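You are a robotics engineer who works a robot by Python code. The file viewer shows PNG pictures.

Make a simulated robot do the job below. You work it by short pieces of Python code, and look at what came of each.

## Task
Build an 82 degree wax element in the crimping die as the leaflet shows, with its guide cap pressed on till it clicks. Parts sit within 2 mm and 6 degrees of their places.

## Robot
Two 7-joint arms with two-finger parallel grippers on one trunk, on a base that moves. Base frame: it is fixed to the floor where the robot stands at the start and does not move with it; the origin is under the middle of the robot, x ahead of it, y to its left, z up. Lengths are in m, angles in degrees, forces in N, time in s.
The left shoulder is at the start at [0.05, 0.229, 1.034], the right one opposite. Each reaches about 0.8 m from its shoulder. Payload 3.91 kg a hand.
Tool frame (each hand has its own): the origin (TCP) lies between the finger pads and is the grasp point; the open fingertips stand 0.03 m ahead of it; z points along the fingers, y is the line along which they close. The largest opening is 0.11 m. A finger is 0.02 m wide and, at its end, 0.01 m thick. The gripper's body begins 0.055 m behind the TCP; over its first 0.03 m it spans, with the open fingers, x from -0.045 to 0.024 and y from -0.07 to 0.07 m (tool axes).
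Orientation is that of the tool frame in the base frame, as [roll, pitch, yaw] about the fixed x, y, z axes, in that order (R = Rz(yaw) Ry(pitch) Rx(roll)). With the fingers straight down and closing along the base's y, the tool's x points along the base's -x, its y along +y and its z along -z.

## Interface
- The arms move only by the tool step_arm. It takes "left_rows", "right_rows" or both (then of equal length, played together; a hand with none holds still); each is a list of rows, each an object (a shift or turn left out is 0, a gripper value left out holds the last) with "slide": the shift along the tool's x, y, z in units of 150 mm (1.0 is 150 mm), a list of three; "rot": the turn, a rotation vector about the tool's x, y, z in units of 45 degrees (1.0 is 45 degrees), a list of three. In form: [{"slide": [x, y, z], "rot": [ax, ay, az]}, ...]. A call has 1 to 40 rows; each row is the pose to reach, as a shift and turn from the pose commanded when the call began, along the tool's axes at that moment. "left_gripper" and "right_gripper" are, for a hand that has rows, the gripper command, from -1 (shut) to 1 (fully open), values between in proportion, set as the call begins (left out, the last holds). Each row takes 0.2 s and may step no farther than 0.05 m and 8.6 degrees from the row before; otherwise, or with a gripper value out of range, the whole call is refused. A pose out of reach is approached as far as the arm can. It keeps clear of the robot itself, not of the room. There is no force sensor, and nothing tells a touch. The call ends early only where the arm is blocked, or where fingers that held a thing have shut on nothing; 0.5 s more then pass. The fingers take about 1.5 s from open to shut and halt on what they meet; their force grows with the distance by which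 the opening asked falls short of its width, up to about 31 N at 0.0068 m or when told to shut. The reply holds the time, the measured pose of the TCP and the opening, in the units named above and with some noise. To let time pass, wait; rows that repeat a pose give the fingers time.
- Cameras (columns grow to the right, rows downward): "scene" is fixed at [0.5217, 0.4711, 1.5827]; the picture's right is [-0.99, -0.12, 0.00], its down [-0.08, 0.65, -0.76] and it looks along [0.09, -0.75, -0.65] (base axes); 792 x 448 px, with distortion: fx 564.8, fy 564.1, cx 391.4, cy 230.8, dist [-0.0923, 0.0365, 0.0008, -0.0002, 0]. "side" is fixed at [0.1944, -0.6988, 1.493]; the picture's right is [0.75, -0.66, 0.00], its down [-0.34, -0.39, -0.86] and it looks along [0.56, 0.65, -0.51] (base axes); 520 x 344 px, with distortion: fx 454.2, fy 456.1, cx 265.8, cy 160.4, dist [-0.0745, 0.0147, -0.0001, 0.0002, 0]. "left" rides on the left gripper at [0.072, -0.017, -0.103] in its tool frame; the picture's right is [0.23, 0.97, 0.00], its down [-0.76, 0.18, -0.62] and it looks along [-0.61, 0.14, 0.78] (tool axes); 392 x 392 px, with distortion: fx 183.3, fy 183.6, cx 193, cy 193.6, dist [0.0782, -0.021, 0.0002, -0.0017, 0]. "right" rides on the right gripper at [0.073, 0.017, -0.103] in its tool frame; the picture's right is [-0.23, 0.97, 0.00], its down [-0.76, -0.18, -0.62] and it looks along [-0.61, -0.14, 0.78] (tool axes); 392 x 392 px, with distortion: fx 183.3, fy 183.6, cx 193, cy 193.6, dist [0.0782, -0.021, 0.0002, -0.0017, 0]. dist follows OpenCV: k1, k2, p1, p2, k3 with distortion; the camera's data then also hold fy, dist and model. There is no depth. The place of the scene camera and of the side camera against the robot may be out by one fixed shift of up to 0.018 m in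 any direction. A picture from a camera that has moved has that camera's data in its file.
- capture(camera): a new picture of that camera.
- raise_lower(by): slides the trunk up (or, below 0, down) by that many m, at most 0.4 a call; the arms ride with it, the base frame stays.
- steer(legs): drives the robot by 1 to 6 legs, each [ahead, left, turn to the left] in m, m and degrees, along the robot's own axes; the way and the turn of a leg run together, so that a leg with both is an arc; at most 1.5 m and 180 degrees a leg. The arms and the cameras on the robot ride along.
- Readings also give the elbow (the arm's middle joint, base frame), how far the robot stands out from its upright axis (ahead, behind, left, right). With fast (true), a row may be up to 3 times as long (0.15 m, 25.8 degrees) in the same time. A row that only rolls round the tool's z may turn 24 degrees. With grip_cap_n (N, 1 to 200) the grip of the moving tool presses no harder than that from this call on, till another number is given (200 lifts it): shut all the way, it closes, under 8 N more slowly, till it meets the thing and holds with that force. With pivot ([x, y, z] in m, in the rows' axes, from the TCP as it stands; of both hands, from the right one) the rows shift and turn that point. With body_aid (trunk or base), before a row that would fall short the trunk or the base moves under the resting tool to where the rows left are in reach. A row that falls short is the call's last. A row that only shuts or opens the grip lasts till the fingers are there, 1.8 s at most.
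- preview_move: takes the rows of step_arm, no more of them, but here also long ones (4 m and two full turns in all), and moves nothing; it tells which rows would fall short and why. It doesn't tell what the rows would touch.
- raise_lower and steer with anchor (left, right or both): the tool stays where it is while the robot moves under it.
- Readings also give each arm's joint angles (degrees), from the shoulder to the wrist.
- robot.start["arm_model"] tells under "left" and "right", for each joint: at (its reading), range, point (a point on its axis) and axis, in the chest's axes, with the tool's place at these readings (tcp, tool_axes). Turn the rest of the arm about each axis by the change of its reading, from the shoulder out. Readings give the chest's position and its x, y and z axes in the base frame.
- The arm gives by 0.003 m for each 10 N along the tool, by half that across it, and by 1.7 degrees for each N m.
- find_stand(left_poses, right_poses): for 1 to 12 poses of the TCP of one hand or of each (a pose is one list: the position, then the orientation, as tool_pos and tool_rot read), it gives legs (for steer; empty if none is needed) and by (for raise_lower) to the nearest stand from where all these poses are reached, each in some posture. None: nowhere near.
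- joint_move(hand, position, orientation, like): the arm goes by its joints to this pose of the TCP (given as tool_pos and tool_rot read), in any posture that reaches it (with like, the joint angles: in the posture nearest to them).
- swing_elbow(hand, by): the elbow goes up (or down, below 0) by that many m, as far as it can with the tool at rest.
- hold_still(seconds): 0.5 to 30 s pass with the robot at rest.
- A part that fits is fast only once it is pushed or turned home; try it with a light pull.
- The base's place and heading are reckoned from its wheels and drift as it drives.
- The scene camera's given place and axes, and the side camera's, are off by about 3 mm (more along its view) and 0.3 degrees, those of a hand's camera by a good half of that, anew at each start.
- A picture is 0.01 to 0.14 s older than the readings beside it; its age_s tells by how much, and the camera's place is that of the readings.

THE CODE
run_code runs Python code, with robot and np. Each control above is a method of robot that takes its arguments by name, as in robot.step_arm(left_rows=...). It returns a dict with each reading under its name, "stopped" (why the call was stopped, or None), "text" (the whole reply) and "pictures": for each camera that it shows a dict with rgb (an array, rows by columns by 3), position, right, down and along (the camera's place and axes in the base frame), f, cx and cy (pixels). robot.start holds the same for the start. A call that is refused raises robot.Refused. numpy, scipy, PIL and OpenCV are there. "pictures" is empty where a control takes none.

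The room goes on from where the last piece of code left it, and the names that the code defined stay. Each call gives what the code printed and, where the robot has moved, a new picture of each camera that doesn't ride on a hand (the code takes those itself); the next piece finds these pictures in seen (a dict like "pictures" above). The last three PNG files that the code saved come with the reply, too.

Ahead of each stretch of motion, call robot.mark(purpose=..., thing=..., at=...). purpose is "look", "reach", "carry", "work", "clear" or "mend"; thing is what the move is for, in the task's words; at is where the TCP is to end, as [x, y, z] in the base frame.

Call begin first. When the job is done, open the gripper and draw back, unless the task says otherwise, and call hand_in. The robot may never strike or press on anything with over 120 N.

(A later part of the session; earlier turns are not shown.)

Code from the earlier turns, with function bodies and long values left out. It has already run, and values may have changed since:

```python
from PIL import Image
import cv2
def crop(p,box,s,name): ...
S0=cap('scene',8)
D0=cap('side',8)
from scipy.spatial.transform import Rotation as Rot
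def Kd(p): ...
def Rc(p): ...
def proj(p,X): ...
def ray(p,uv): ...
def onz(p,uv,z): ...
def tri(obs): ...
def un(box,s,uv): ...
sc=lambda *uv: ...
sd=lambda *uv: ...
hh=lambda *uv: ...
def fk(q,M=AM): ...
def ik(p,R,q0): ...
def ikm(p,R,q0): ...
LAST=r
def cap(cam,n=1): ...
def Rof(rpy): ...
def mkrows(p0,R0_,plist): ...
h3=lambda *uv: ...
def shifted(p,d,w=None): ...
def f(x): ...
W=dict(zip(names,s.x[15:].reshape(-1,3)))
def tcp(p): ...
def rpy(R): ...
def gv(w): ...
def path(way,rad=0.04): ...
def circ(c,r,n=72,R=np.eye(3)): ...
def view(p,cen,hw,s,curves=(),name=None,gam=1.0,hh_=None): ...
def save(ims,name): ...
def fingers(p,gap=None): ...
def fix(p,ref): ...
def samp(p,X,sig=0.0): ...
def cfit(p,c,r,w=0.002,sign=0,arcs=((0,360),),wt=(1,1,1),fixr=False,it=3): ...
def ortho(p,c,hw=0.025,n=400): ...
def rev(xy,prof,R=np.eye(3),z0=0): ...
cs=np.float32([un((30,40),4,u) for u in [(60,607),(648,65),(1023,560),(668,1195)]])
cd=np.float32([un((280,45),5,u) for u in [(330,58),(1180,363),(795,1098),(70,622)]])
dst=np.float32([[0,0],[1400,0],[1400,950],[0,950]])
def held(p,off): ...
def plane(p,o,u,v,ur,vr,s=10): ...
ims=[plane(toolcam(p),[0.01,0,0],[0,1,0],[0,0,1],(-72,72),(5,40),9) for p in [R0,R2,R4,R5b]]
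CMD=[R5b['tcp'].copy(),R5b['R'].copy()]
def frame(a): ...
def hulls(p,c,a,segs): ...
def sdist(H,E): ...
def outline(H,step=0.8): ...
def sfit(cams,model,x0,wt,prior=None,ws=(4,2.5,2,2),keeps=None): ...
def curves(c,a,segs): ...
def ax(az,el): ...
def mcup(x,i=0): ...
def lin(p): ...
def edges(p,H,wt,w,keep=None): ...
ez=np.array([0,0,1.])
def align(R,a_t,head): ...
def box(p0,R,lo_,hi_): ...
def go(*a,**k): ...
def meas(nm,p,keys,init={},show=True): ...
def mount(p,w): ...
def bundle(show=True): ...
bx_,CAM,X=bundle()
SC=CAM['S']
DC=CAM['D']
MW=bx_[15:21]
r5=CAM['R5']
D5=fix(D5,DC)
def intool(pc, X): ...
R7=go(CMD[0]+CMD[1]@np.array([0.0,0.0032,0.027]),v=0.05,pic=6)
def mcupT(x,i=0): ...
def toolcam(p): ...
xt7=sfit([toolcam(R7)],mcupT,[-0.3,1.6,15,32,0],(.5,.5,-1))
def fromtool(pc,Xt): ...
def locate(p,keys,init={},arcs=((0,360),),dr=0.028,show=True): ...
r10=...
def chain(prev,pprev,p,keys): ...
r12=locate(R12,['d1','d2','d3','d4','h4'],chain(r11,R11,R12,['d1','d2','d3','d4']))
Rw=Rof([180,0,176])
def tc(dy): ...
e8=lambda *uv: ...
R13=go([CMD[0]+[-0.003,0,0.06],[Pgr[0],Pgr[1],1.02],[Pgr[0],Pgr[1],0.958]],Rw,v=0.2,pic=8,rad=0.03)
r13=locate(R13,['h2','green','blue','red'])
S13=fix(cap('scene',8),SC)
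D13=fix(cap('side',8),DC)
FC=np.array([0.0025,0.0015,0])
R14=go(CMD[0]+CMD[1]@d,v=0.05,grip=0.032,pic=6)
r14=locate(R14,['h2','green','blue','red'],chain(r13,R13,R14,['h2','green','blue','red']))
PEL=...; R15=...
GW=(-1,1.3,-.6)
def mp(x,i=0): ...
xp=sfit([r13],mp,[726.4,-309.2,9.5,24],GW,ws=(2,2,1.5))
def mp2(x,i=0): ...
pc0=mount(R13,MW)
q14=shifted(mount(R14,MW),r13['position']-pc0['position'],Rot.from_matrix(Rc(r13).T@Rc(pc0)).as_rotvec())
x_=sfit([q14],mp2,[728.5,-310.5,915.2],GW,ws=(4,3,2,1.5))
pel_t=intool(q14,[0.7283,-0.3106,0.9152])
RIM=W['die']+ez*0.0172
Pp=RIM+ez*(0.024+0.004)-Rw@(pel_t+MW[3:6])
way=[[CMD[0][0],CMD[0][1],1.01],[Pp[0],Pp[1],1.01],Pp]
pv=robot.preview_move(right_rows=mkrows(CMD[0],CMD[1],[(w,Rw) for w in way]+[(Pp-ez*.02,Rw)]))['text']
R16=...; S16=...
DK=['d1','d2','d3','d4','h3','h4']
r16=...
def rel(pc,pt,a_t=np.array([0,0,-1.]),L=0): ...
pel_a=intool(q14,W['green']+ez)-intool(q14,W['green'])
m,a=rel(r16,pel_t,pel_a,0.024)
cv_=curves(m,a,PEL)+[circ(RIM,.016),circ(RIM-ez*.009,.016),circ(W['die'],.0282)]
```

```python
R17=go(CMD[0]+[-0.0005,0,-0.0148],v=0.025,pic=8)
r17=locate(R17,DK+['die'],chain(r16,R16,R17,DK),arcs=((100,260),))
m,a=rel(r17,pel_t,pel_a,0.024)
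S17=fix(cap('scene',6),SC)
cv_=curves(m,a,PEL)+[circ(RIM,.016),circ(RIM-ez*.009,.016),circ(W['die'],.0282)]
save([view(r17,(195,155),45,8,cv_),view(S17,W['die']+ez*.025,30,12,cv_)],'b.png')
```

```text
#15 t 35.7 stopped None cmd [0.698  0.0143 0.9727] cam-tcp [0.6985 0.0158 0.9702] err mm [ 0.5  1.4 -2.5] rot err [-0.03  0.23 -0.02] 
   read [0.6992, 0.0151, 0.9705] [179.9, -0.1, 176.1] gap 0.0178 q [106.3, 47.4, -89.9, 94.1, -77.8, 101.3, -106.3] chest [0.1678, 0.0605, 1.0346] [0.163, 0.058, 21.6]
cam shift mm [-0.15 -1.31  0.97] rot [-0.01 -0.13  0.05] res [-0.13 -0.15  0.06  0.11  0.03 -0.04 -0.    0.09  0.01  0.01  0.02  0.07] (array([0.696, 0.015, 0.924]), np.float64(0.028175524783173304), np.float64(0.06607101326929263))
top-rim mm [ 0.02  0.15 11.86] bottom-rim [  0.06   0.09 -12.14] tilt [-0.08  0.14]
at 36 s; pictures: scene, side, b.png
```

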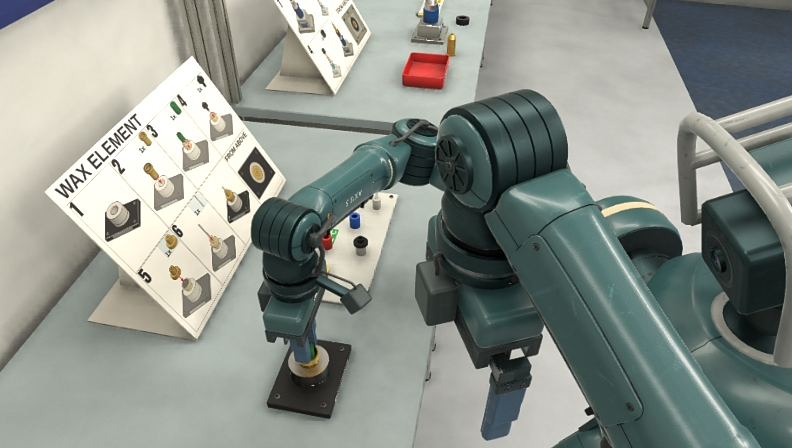

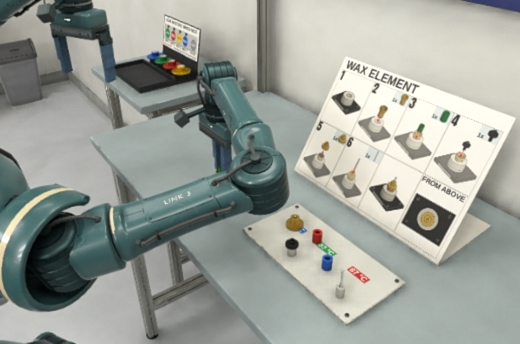

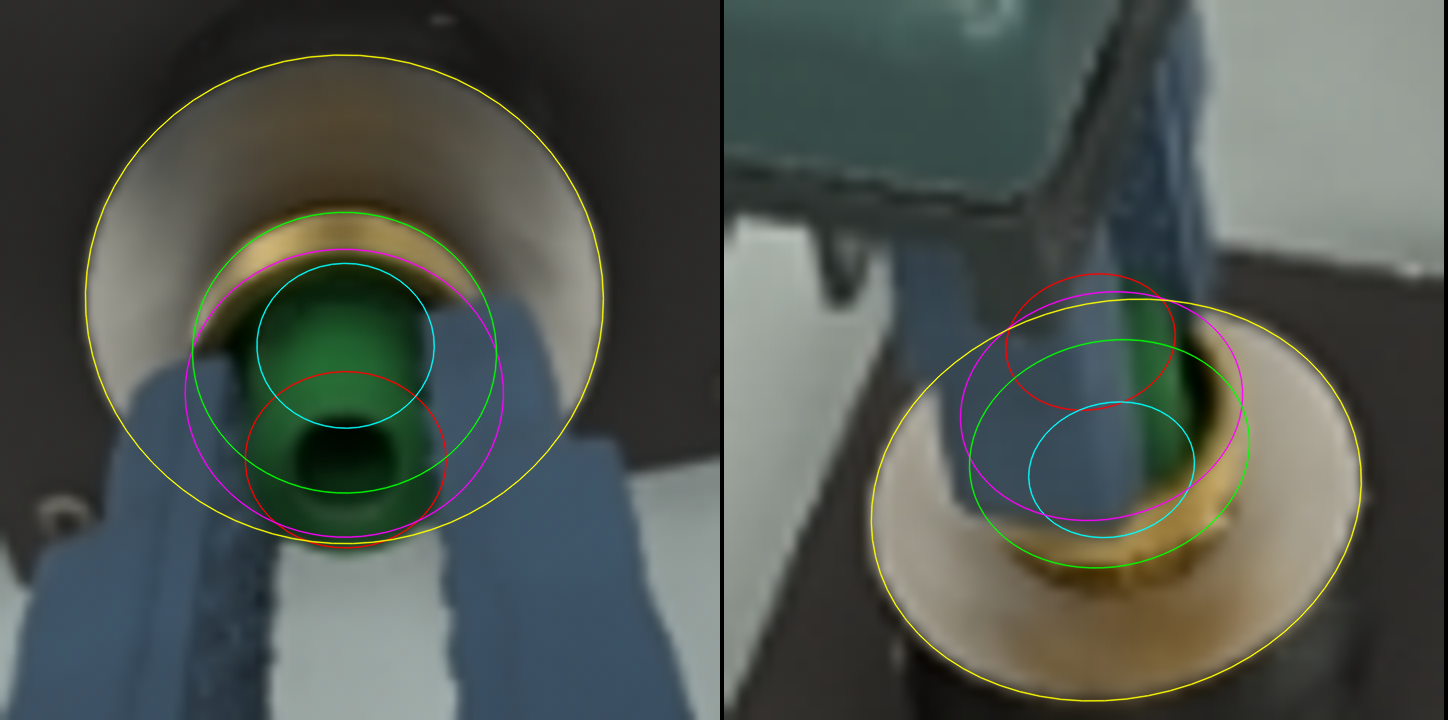

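```python
robot.mark(purpose="clear",thing="green wax pellet in the cup",at=[float(v) for v in CMD[0]])
R18=go(CMD[0],grip=0.03,n=1,pic=8)
r18=locate(R18,DK+['die'],chain(r17,R17,R18,DK),arcs=((110,250),))
view(r18,(195,155),45,8,[circ(RIM,.016)],'a.png',gam=.6)
def mb(x,i=0): return x[:3]/1000,ez,[[(x[3]/1000,0),(x[3]/1000,-x[4]/1000)],[(x[5]/1000,-x[4]/1000),(x[5]/1000,-(x[4]+x[6])/1000)]]
S0c=fix(S13,SC)
kp=lambda E:E[:,1]>2
xb=sfit([r13,r5,S0c,D13],mb,[664,-243,925,6.5,6,13,2.5],(-1,-1,-1),ws=(4,2.5,1.5,1.5),keeps=[kp,None,None,None]);print(xb)
hold=[circ([*xb[:2]/1000,0.8912],0.009)]
save([view(p,xb[:3]/1000-ez*.012,hw,s_,curves(*mb(xb))+hold,gam=.5) for p,hw,s_ in [(r13,36,6),(r5,22,10),(S0c,14,14),(D13,13,14)]],'b.png')
Image.fromarray(ims[0] if False else cv2.warpPerspective(S0['rgb'],cv2.getPerspectiveTransform(cs,dst*2),(2800,1900),flags=cv2.INTER_CUBIC)[150:1800,1900:2800]).save('c0.png')
L1=cv2.warpPerspective(D0['rgb'],cv2.getPerspectiveTransform(cd,dst*2),(2800,1900),flags=cv2.INTER_CUBIC);L2=cv2.warpPerspective(S0['rgb'],cv2.getPerspectiveTransform(cs,dst*2),(2800,1900),flags=cv2.INTER_CUBIC)
save([L1[150:1000,2050:2800],L2[1000:1850,50:750]],'c.png')
```

```text
#16 t 36.3 stopped None cmd [0.698  0.0143 0.9727] cam-tcp [0.6985 0.0157 0.9702] err mm [ 0.4  1.3 -2.5] rot err [-0.04  0.23 -0.02] 
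   read [0.6991, 0.015, 0.9704] [179.9, -0.1, 176.1] gap 0.0299 q [106.3, 47.4, -89.9, 94.1, -77.8, 101.3, -106.3] chest [0.1677, 0.0605, 1.0346] [0.163, 0.058, 21.6]
cam shift mm [-0.3  -1.37  0.86] rot [ 0.02 -0.18  0.06] res [-0.46  0.05  0.09  0.08  0.02  0.    0.07 -0.03  0.05 -0.01  0.03  0.02] (array([0.6961, 0.015 , 0.924 ]), np.float64(0.028210027313639974), np.float64(0.10348736372377748))
a.png origin (150, 110) scale 8
rms px 0.236 [178, 94, 57, 22]
[ 664.516  -243.0602  924.633     6.8856    6.2705   12.6114    5.1988]
at 36 s; pictures: scene, side, b.png, c0.png, c.png
```

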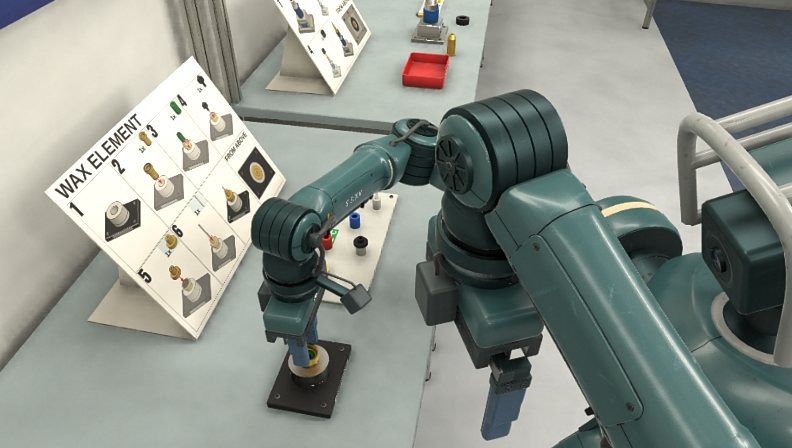

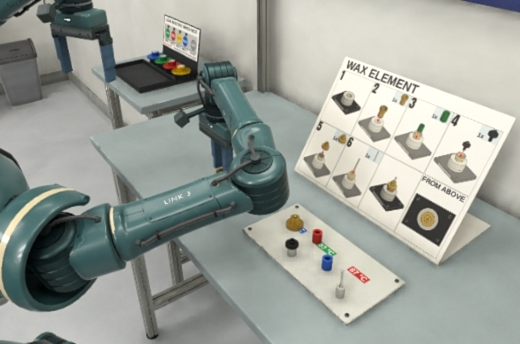

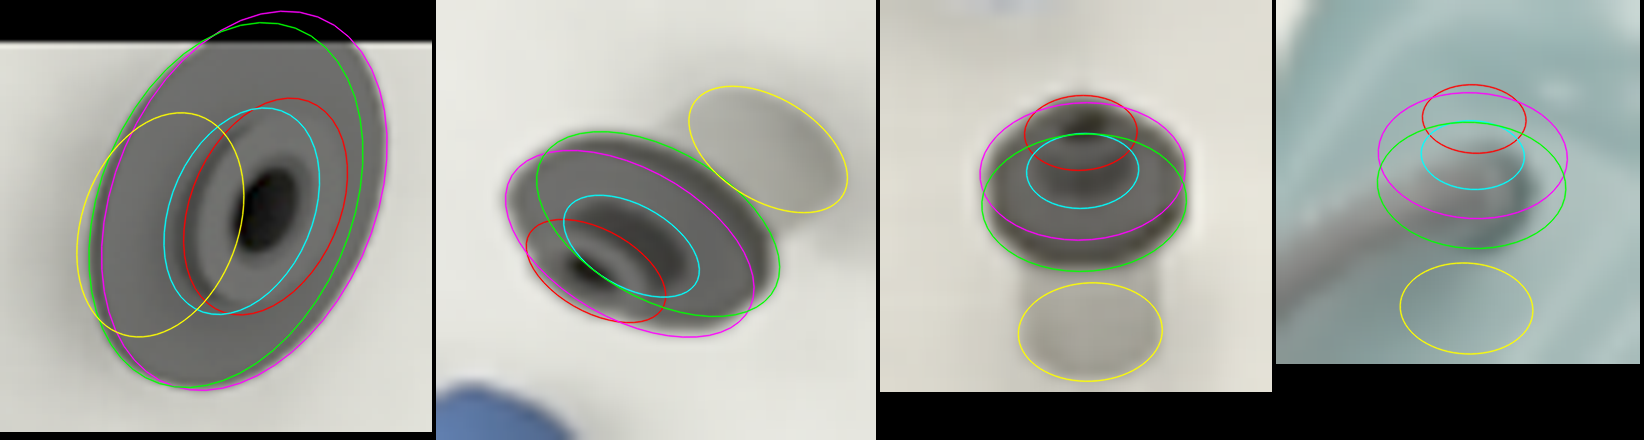

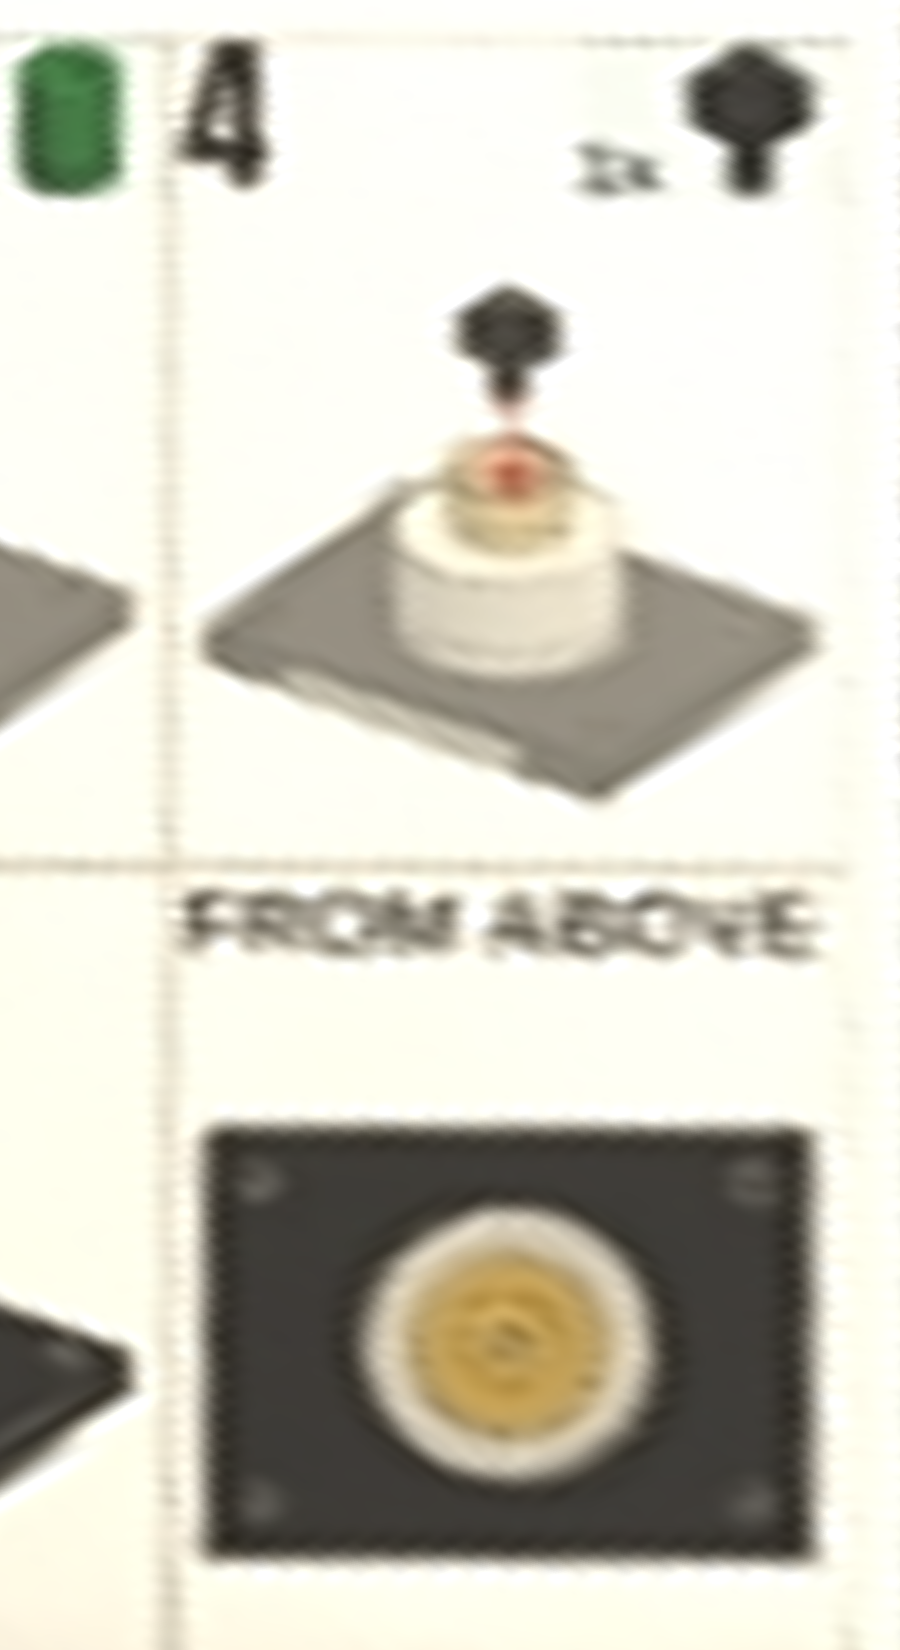

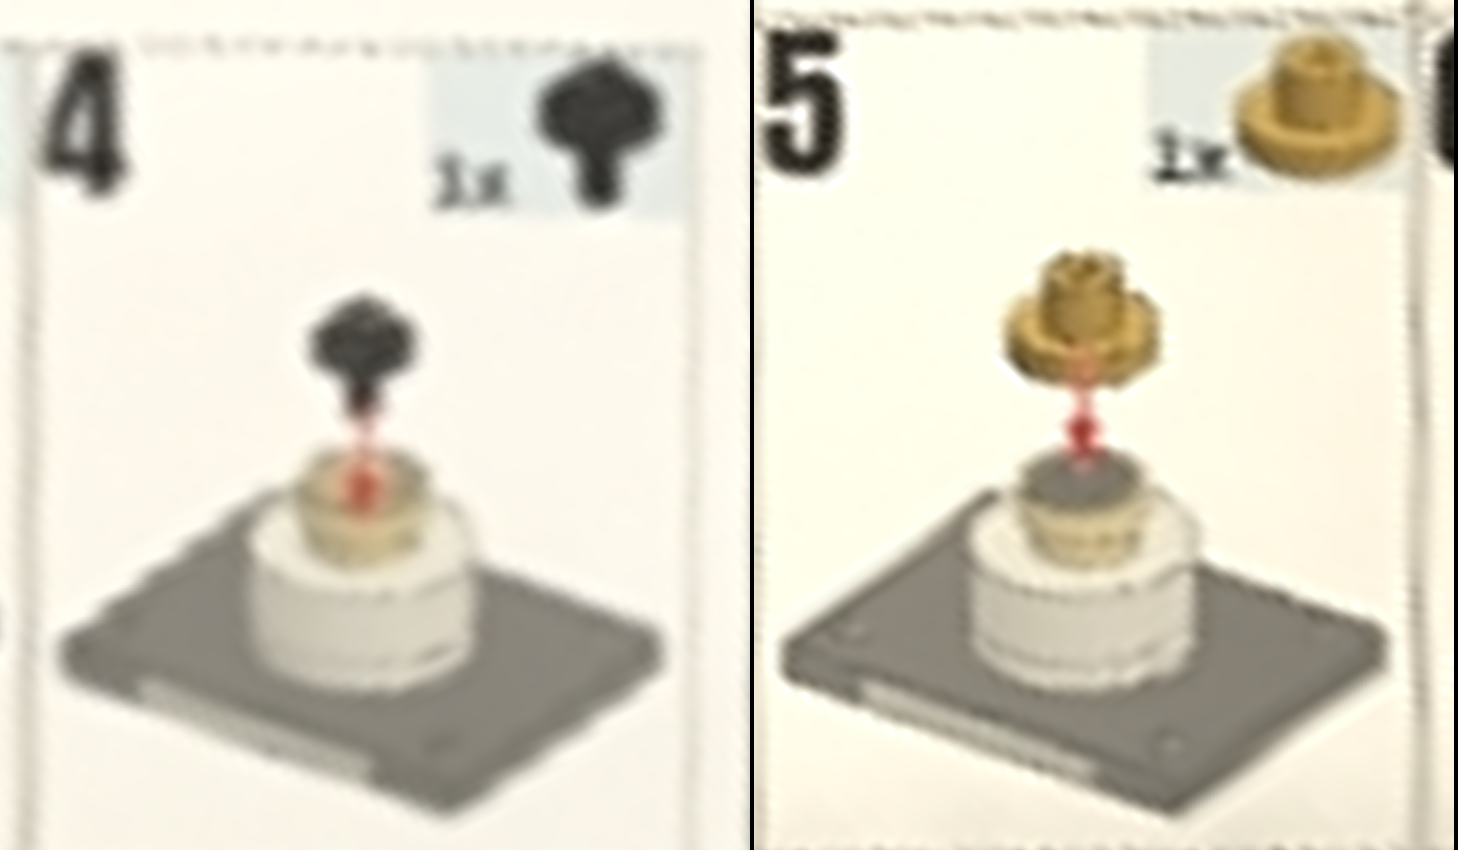

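View /workdir/runs/start0/a.png

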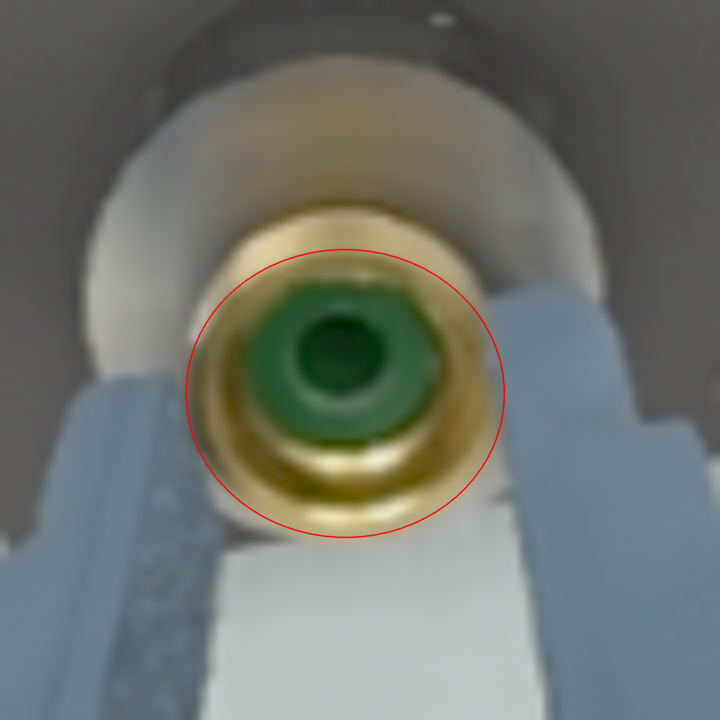

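```python
def mb(x,i=0): return x[:3]/1000+(x[7:10]/1000 if i>=2 else 0),ez,[[(x[3]/1000,0),(x[3]/1000,-x[4]/1000)],[(x[5]/1000,-x[4]/1000),(x[5]/1000,-(x[4]+x[6])/1000)]]
xb=sfit([r13,r5,S13,fix(D5,DC)],mb,[664,-243,924.6,6,7,12.8,3,0,0,0],(-1,-1,-1),ws=(3,2,1.5,1.5),keeps=[kp,None,None,None],prior=lambda x:np.r_[x[7:10],(x[3]-6)*5]);print(xb)
save([view(p,xb[:3]/1000-ez*.006,hw,s_,curves(*mb(xb,i)),gam=.5) for i,(p,hw,s_) in enumerate([(r13,36,7),(r5,18,14),(S13,11,20)])],'b.png')
# cup counterbore from the side view R7/R9
m_t,a_t,_=mcupT(xt7);a_t/=np.linalg.norm(a_t);F=frame(a_t)
cb=[(0.0133,0),(0.0133,-0.006),(0.0112,-0.006),(0.0101,-0.0072)]
r3=CAM['R3'];c3=cfit(r3,[0.721,-0.367,0.9292],0.016,0.002,1,arcs=((-60,50),),wt=(-1,0,1),fixr=True)[0]
save([view(toolcam(R7),m_t,25,14,[circ(m_t+a_t*z,r,R=F) for r,z in cb],gam=.7),view(r3,c3,25,14,[circ(c3+ez*z,r) for r,z in cb],gam=.7)],'c.png')
```

```text
rms px 0.154 [178, 93, 55, 51]
[ 664.5144 -243.0504  925.4481    6.0034    7.1887   12.6356    4.9503   -0.2239   -0.0382   -0.1204]
at 36 s; pictures: b.png, c.png
```

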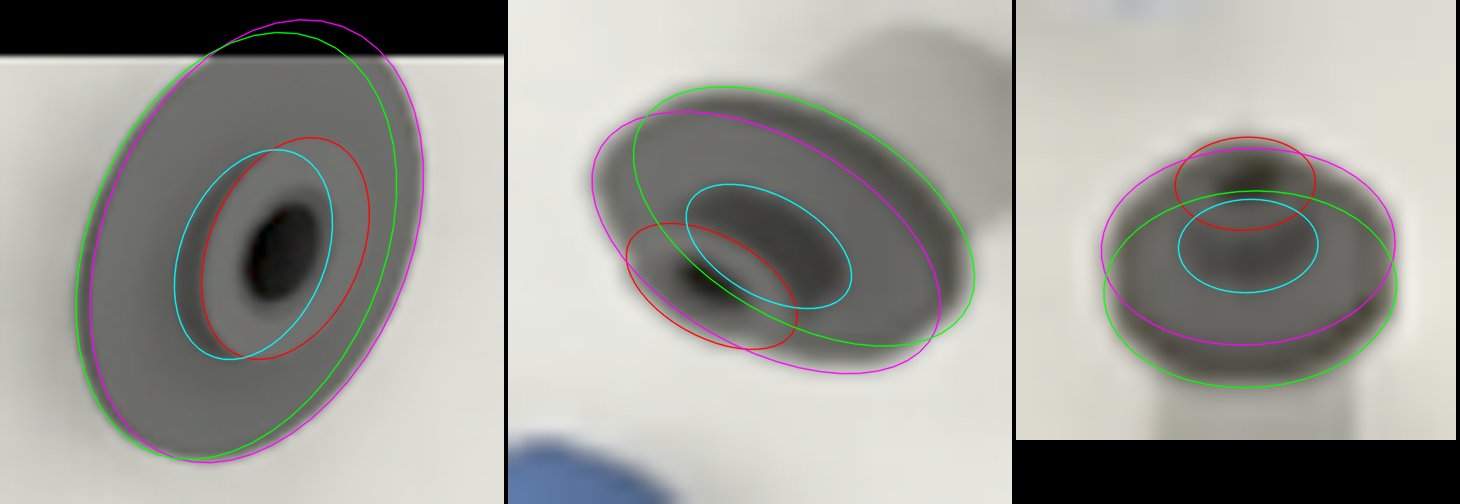

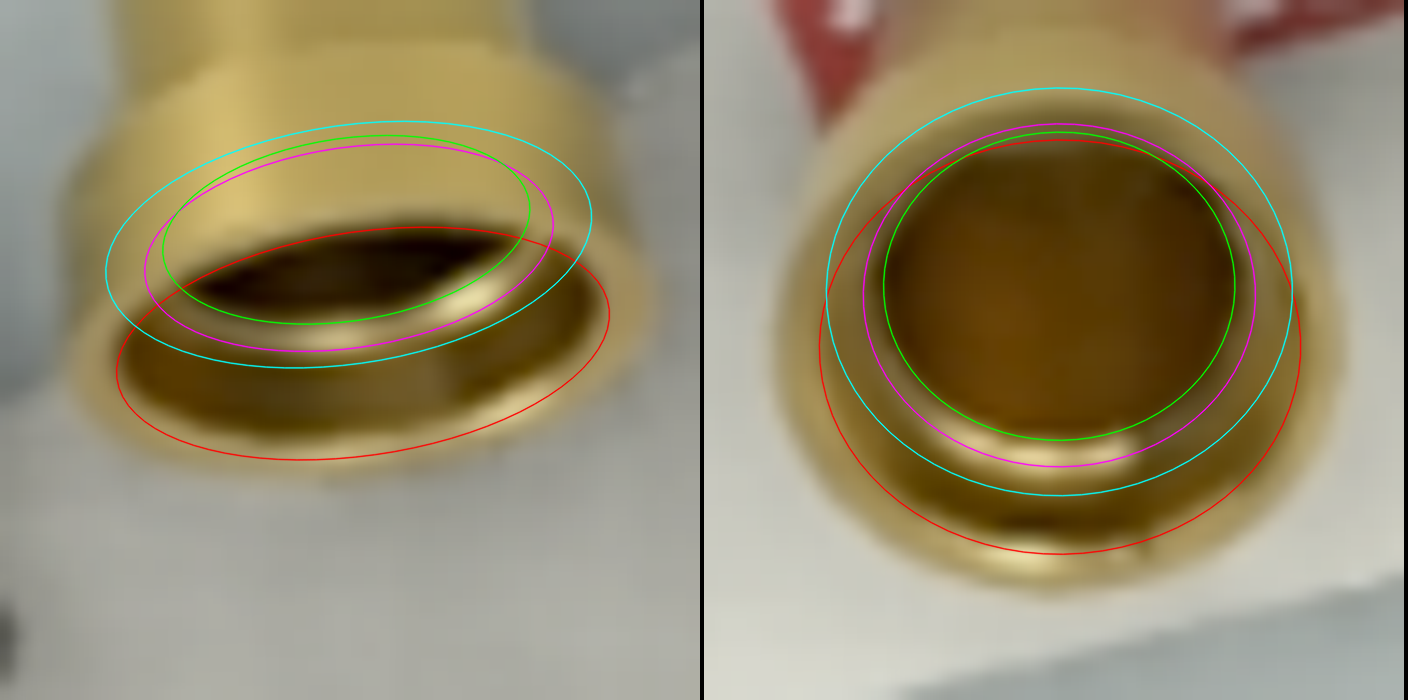

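```python
for h in (-0.007,-0.009,-0.011): print(cfit(r18,RIM+ez*h,0.005,0.0015,1))
W['boot']=xb[:3]/1000
Pb=W['boot']-Rw@(FC+MW[3:6])
robot.mark(purpose="reach",thing="black rubber boot",at=[float(Pb[0]),float(Pb[1]),0.948])
R19=go([[CMD[0][0],CMD[0][1],1.0],[Pb[0],Pb[1],1.0],[Pb[0],Pb[1],0.963]],v=0.2,pic=8,rad=0.025)
crop(R19,(0,0,392,260),3,'a.png')
TK=['h1','h2','h3','h4','blue','red']
r19=locate(R19,TK)
print(intool(r19,W['boot']))
BOOT=mb(xb)[2]
view(r19,(195,160),40,9,curves(W['boot'],ez,BOOT),'b.png',gam=.55)
```

```text
(array([0.6941, 0.0151, 0.9342]), np.float64(0.004731089368081254), np.float64(0.09230725366837741), np.float64(1.0))
(array([0.695 , 0.0148, 0.9322]), np.float64(0.004798597044724982), np.float64(0.09353744861098796), np.float64(1.0))
(array([0.696 , 0.0145, 0.9302]), np.float64(0.004866080900466628), np.float64(0.09464293751344881), np.float64(1.0))
#17 t 39.0 stopped None cmd [ 0.666  -0.2437  0.963 ] cam-tcp [ 0.6669 -0.244   0.9608] err mm [ 0.9 -0.2 -2.2] rot err [-0.06  0.27  0.08] 
   read [0.6662, -0.2443, 0.9608] [179.9, -0.1, 176.1] gap 0.0299 q [108.0, 88.1, -86.7, 105.6, -83.3, 110.5, -135.5] chest [0.1677, 0.0588, 1.0334] [0.163, 0.058, 21.6]
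cam shift mm [-0.74 -0.04  0.28] rot [ 0.06 -0.19  0.02] res [-0.07  0.08  0.12  0.03  0.07 -0.1  -0.18  0.07 -0.06 -0.07  0.03  0.06] 
[0.003  0.0016 0.0358]
b.png origin (155, 120) scale 9
at 39 s; pictures: scene, side, a.png, b.png
```

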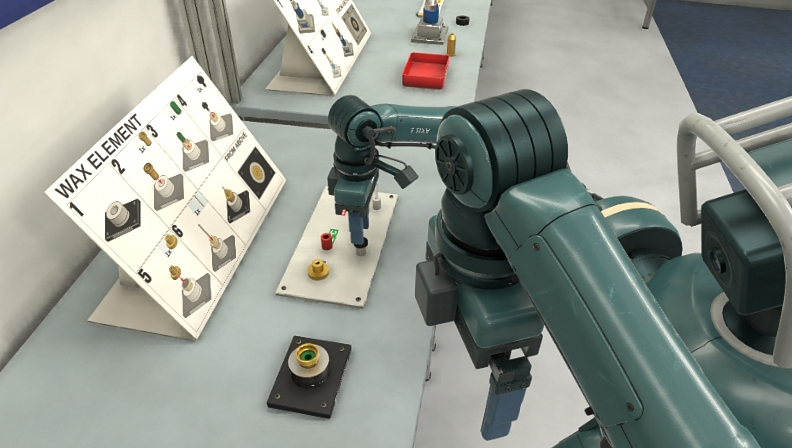

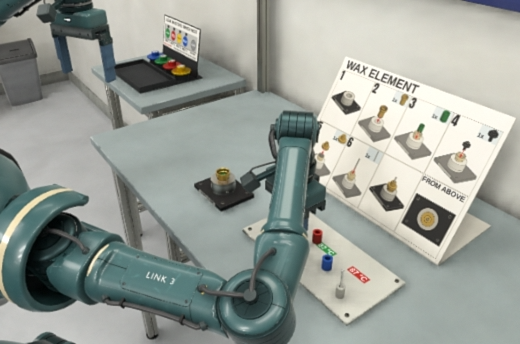

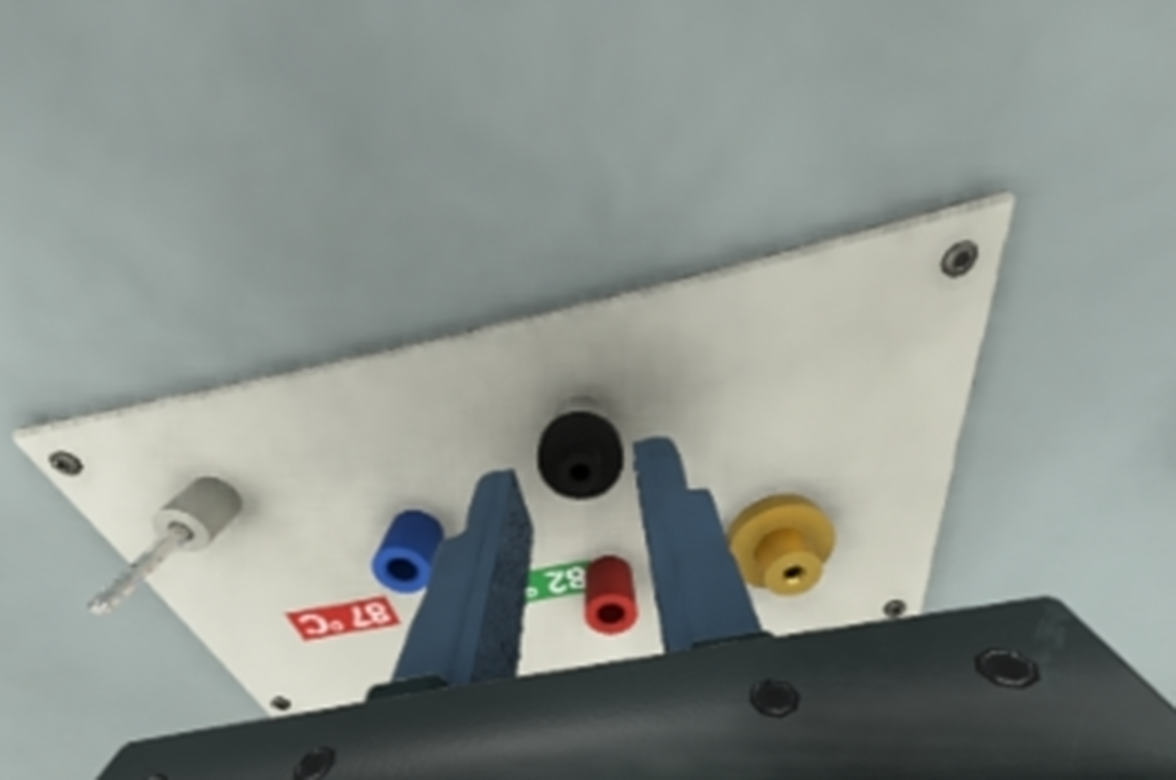

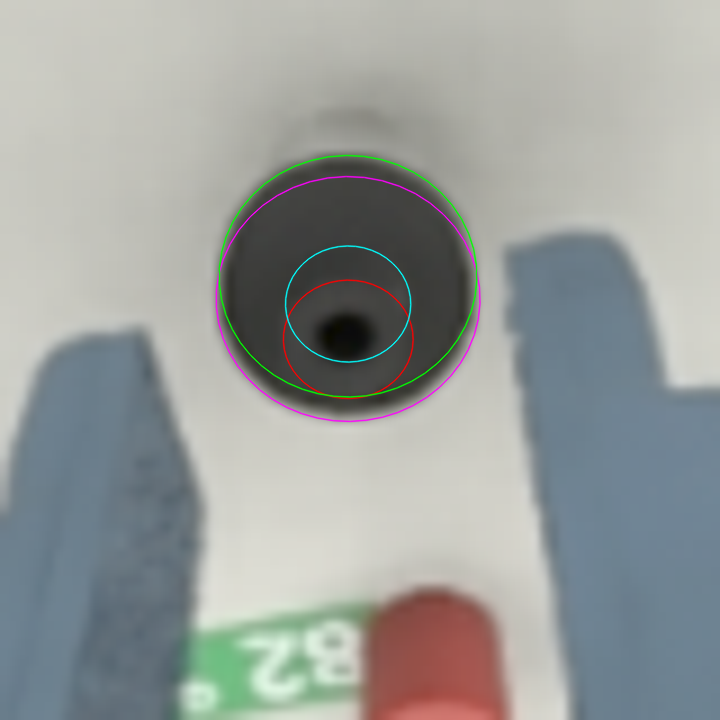

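```python
print(LAST['right_elbow'])
d=intool(r19,W['boot'])-(FC+[0,0,0.0226])
R20=go(CMD[0]+CMD[1]@d,v=0.03,grip=0.021,pic=6)
r20=locate(R20,['h2','h3','blue','red'],chain(r19,R19,R20,TK));e=intool(r20,W['boot']);print(e)
if abs(e[1]-FC[1])<0.0008 and abs(e[0]-FC[0])<0.002 and e[2]<0.0235:
    R21=go(CMD[0],grip=0,n=1,pic=8)
    r21=locate(R21,['h2','h3','blue'],chain(r20,R20,R21,TK));print(intool(r21,W['boot']))
    save([view(r20,(195,165),30,11,curves(W['boot'],ez,BOOT),gam=.55),view(r21,(195,165),30,11,curves(W['boot'],ez,BOOT),gam=.55)],'a.png')
```

```text
[0.4413, -0.4124, 1.0455]
#18 t 40.0 stopped None cmd [ 0.6655 -0.2436  0.9498] cam-tcp [ 0.6661 -0.2432  0.946 ] err mm [ 0.6  0.4 -3.8] rot err [-0.03  0.12  0.1 ] 
   read [0.6659, -0.2427, 0.9474] [179.9, -0.1, 176.1] gap 0.0207 q [106.4, 88.9, -87.5, 106.5, -84.0, 108.2, -135.7] chest [0.1677, 0.0587, 1.0334] [0.163, 0.058, 21.6]
cam shift mm [ 0.28 -0.5   1.36] rot [ 0.01 -0.1   0.02] res [ 0.01 -0.08 -0.04 -0.05  0.04  0.07 -0.    0.09] 
[0.0031 0.0013 0.022 ]
#19 t 40.8 stopped None cmd [ 0.6655 -0.2436  0.9498] cam-tcp [ 0.666  -0.2433  0.9459] err mm [ 0.5  0.3 -3.9] rot err [-0.03  0.12  0.1 ] 
   read [0.6659, -0.2428, 0.9474] [179.9, -0.1, 176.1] gap 0.0109 q [106.4, 88.9, -87.5, 106.5, -84.0, 108.2, -135.7] chest [0.1677, 0.0588, 1.0334] [0.163, 0.058, 21.6]
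cam shift mm [ 0.46 -0.52  1.53] rot [ 0.03 -0.04  0.03] res [ 0.02 -0.06 -0.01 -0.03 -0.    0.1 ] 
[0.0031 0.0014 0.022 ]
at 41 s; pictures: scene, side, a.png
```

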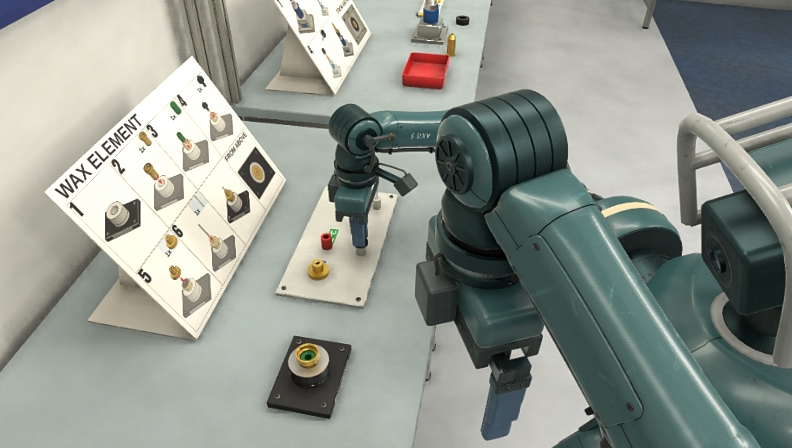

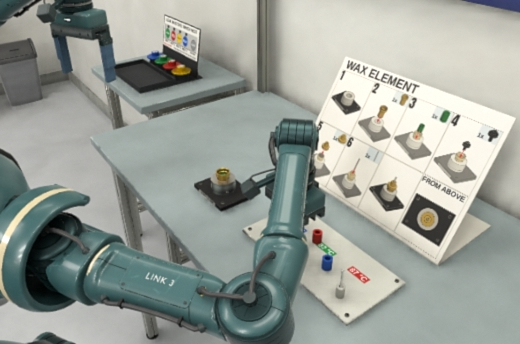

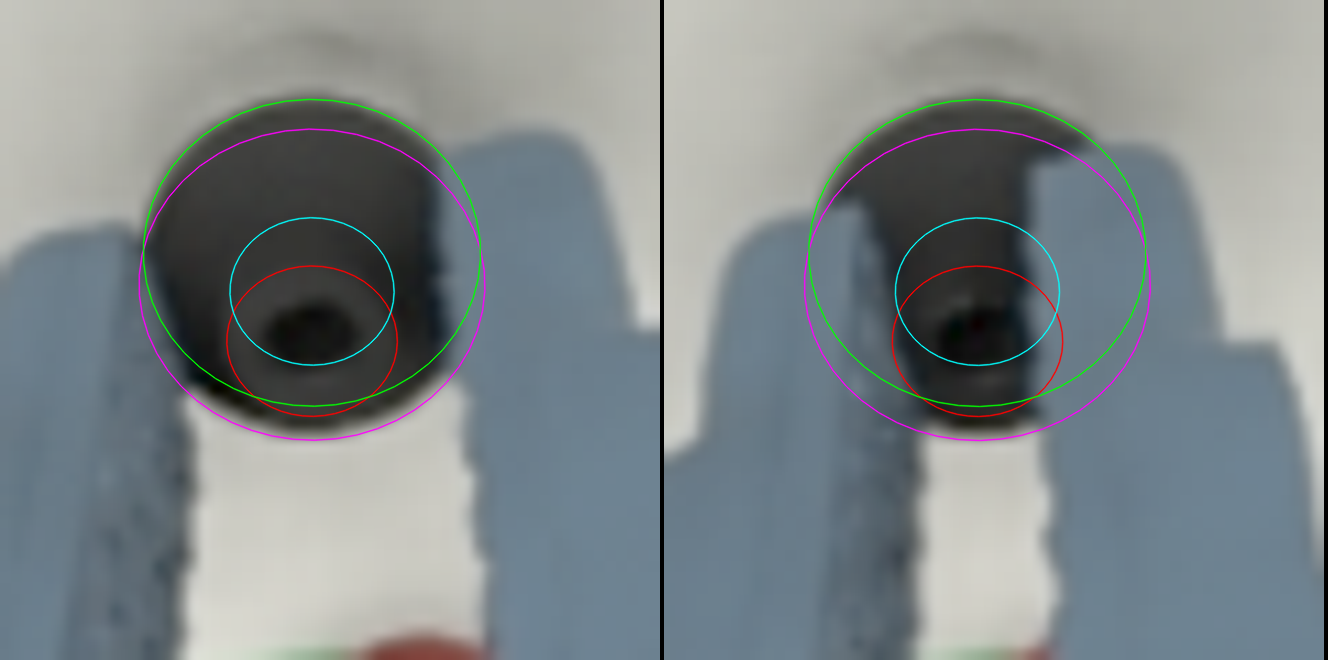

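```python
boot_t=intool(r21,W['boot']+[-0.0003,0,0]);boot_a=intool(r21,W['boot']+ez)-intool(r21,W['boot'])
Pp=RIM+ez*(0.012+0.021+0.003)-Rw@(boot_t+MW[3:6])+[-0.0003,0,0.002];print(Pp)
robot.mark(purpose="carry",thing="black rubber boot into the cup",at=[float(Pp[0]),float(Pp[1]),0.973])
R22=go(CMD[0]+ez*0.014,n=3,pic=6)
def shift_px(p,q,box):
    x0,y0,x1,y1=box;A=p['f32'][y0:y1,x0:x1].mean(2);B=q['f32'][y0:y1,x0:x1].mean(2)
    M=np.eye(2,3,dtype=np.float32);cc,M=cv2.findTransformECC(A,B,M,cv2.MOTION_TRANSLATION,(3,100,1e-6),None,1);return M[:,2],cc
sh,cc=shift_px(R21,R22,(184,140,202,150));sh2,_=shift_px(R21,R22,(190,170,198,179));print(sh,sh2,cc)
if np.abs(sh).max()<0.6 and abs(sh2[1])<0.6 and R22['gap']>0.0103:
    R23=go([[CMD[0][0],CMD[0][1],1.018],[Pp[0],Pp[1],1.018],Pp],v=0.14,pic=8,rad=0.02)
    r23=locate(R23,DK+['die'],chain(r16,R16,R23,DK),arcs=((90,280),))
    m,a=rel(r23,boot_t,boot_a,0.033)
    S23=fix(cap('scene',6),SC);D23=fix(cap('side',6),DC)
    BOOTS=BOOT+[[(0.0045,-0.012),(0.0045,-0.032)]]
    cv_=curves(m,a,BOOTS)[2:]+[circ(RIM,.016)]
    save([view(r23,(195,155),35,8,cv_,gam=.6),view(S23,W['die']+ez*.03,22,12,cv_,gam=.6),view(D23,W['die']+ez*.03,18,12,cv_,gam=.6)],'b.png')
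```

```text
[0.6979 0.0143 1.0012]
#20 t 41.7 stopped None cmd [ 0.6655 -0.2436  0.9638] cam-tcp [ 0.6653 -0.2441  0.9623] err mm [-0.2 -0.4 -1.4] rot err [-0.06  0.3  -0.  ] 
   read [0.6655, -0.2436, 0.9619] [-180.0, -0.1, 176.1] gap 0.0109 q [107.4, 88.0, -86.0, 105.6, -83.3, 110.6, -135.5] chest [0.1677, 0.0588, 1.0334] [0.163, 0.058, 21.6]
[-0.1898 -0.1252] [-0.3836 -0.0227] 0.9881803547778548
#21 t 45.2 stopped None cmd [0.6979 0.0143 1.0012] cam-tcp [0.6968 0.0133 0.9983] err mm [-1.1 -1.  -2.8] rot err [-0.06  0.31 -0.04] 
   read [0.6978, 0.0135, 0.9971] [179.9, -0.1, 176.1] gap 0.0109 q [123.7, 44.8, -109.6, 91.9, -66.5, 94.4, -110.3] chest [0.1678, 0.0587, 1.0339] [0.163, 0.0579, 21.6]
cam shift mm [ 0.96 -0.46  0.99] rot [-0.05 -0.12  0.09] res [-0.03 -0.07  0.12  0.01  0.07 -0.03 -0.05  0.07 -0.    0.1  -0.02  0.02] (array([0.696, 0.015, 0.924]), np.float64(0.028191976501729495), np.float64(0.09115879203625181))
top-rim mm [-0.21 -1.49 36.31] bottom-rim [-0.27 -1.56  3.31] tilt [0.11 0.11]
at 45 s; pictures: scene, side, b.png
```

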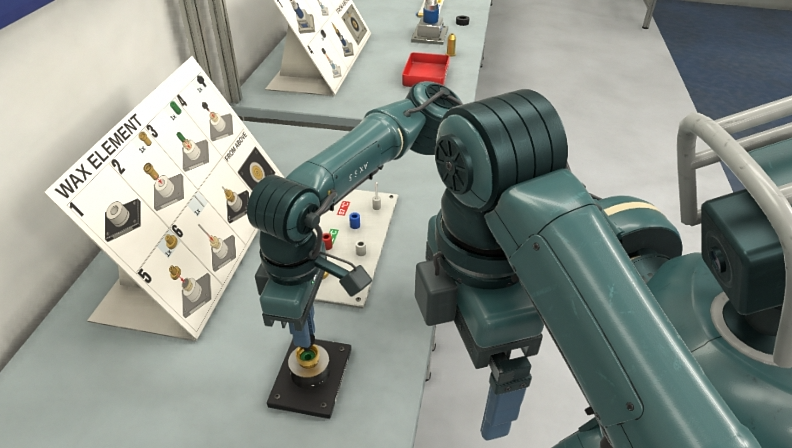

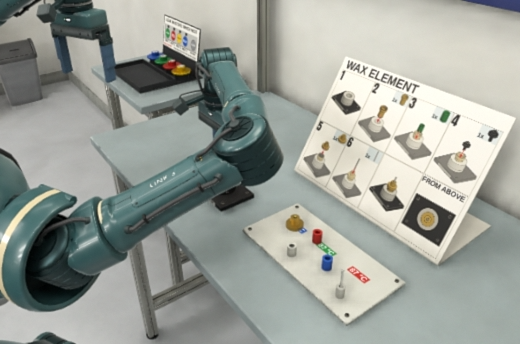

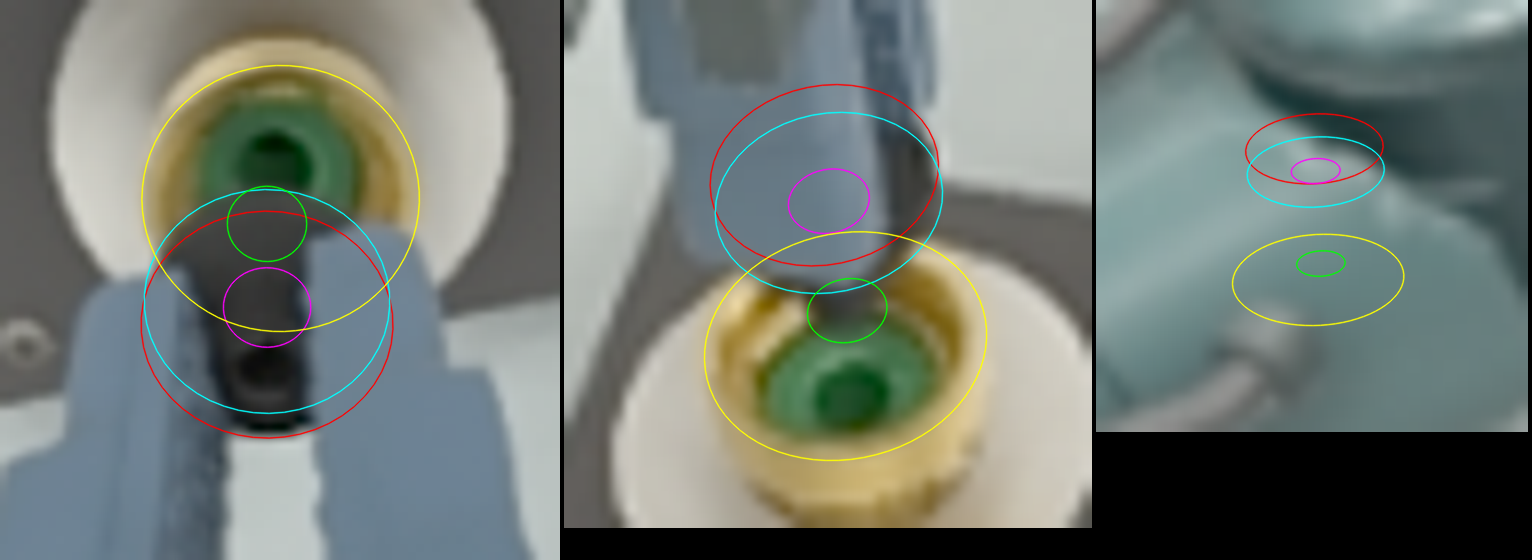

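```python
b=CMD[0]+[0.0002,0.0013,0]
R24=go([b-ez*.006,b-ez*0.020],v=0.03,pic=8,rad=0.003)
r24=locate(R24,DK+['die'],chain(r23,R23,R24,DK),arcs=((100,260),))
m,a=rel(r24,boot_t,boot_a,0.032)
S24=fix(cap('scene',6),SC)
cv_=curves(m,a,BOOTS)[2:4]+[circ(RIM,.016)]
save([view(r24,(195,160),35,9,cv_,gam=.6),view(S24,W['die']+ez*.025,24,13,cv_,gam=.6)],'b.png')
print(shift_px(R23,R24,(190,163,198,179)))
```

```text
#22 t 46.6 stopped None cmd [0.6981 0.0156 0.9812] cam-tcp [0.698  0.0154 0.979 ] err mm [-0.1 -0.2 -2.2] rot err [-0.11  0.25  0.14] 
   read [0.6986, 0.0159, 0.9798] [-180.0, -0.1, 176.1] gap 0.0109 q [121.7, 45.2, -110.1, 93.4, -67.9, 92.3, -109.6] chest [0.1678, 0.0588, 1.0339] [0.163, 0.058, 21.6]
cam shift mm [-0.19 -0.62  1.26] rot [ 0.09 -0.16 -0.01] res [-0.16 -0.01  0.02 -0.04  0.13 -0.02 -0.09  0.06  0.06  0.03  0.04  0.06] (array([0.696, 0.015, 0.924]), np.float64(0.028246292925879084), np.float64(0.06577774642786872))
top-rim mm [-0.13  0.61 17.27] bottom-rim [ -0.14   0.6  -14.73] tilt [0.01 0.02]
(array([0.0497, 0.0078], dtype=float32), 0.9988580022349983)
at 47 s; pictures: scene, side, b.png
```

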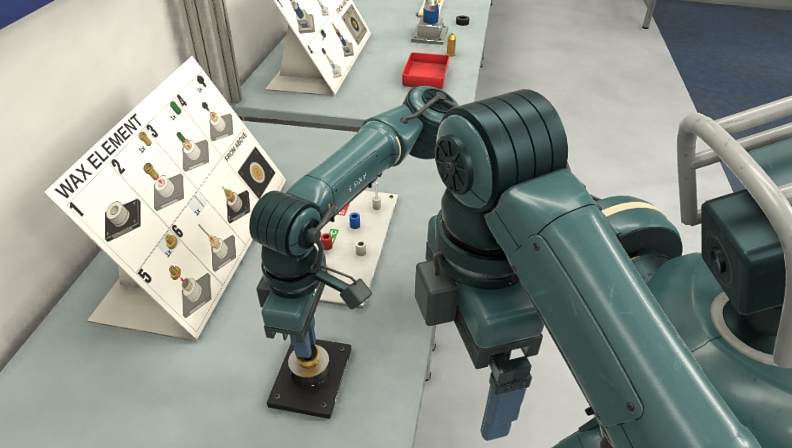

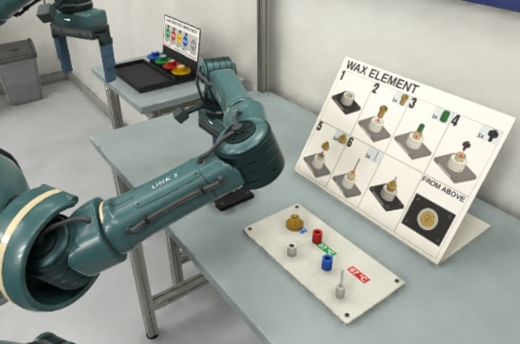

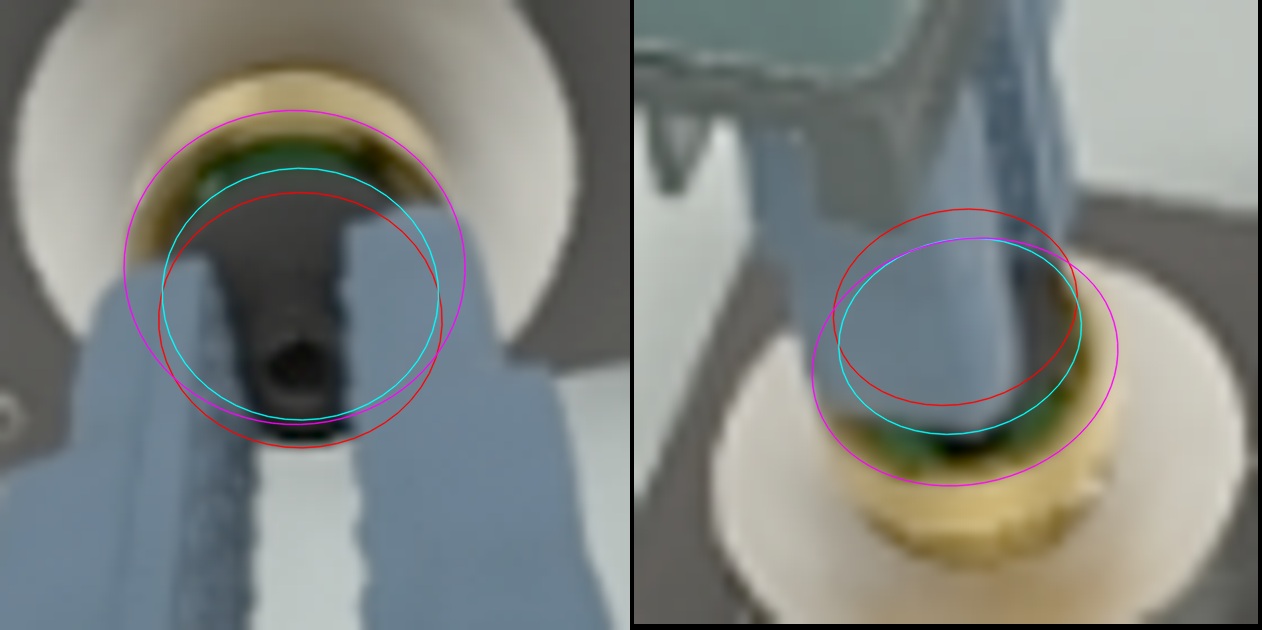

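```python
R25=go(CMD[0]+[0.0001,-0.0004,-0.0094],v=0.02,pic=6)
r25=locate(R25,DK+['die'],chain(r24,R24,R25,DK),arcs=((110,250),))
m,a=rel(r25,boot_t,boot_a,0.032);sh,cc=shift_px(R24,R25,(190,163,198,179));print(sh,cc)
if (m-RIM)[2]<0.0095 and np.abs(sh).max()<0.8:
    robot.mark(purpose="clear",thing="black rubber boot in the cup",at=[float(v) for v in CMD[0]])
    R26=go(CMD[0],grip=0.034,n=1,pic=8)
    r26=locate(R26,['d2','d3','h3','h4','die'],chain(r25,R25,R26,DK),arcs=((110,250),))
    S26=fix(cap('scene',6),SC)
    for h in(0.003,0.005,0.007):print(cfit(r26,RIM+ez*h,0.0028,0.0012,1))
    cv_=curves(RIM+ez*.005,ez,BOOTS)[:3]+[circ(RIM,.016)]
    save([view(r26,(195,160),35,9,cv_,gam=.5),view(S26,W['die']+ez*.025,24,13,gam=.6)],'b.png')
```

```text
#23 t 47.6 stopped None cmd [0.6982 0.0152 0.9718] cam-tcp [0.6982 0.0162 0.97  ] err mm [ 0.1  1.  -1.8] rot err [-0.13  0.22  0.08] 
   read [0.6988, 0.017, 0.9692] [179.9, -0.1, 176.1] gap 0.0109 q [120.9, 45.5, -110.3, 94.0, -68.6, 91.2, -109.3] chest [0.1677, 0.0587, 1.0339] [0.163, 0.058, 21.6]
cam shift mm [ 0.01 -1.14  0.86] rot [ 0.03 -0.12  0.01] res [ 0.12  0.01 -0.03  0.08  0.02 -0.01 -0.01  0.03  0.02 -0.02 -0.06  0.  ] (array([0.6961, 0.015 , 0.924 ]), np.float64(0.028282227088887862), np.float64(0.107770613084554))
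top-rim mm [0.25 0.79 7.79] bottom-rim [  0.24   0.74 -24.21] tilt [0.02 0.1 ]
[-0.4003  2.0175] 0.9672127687938318
at 48 s; pictures: scene, side
```

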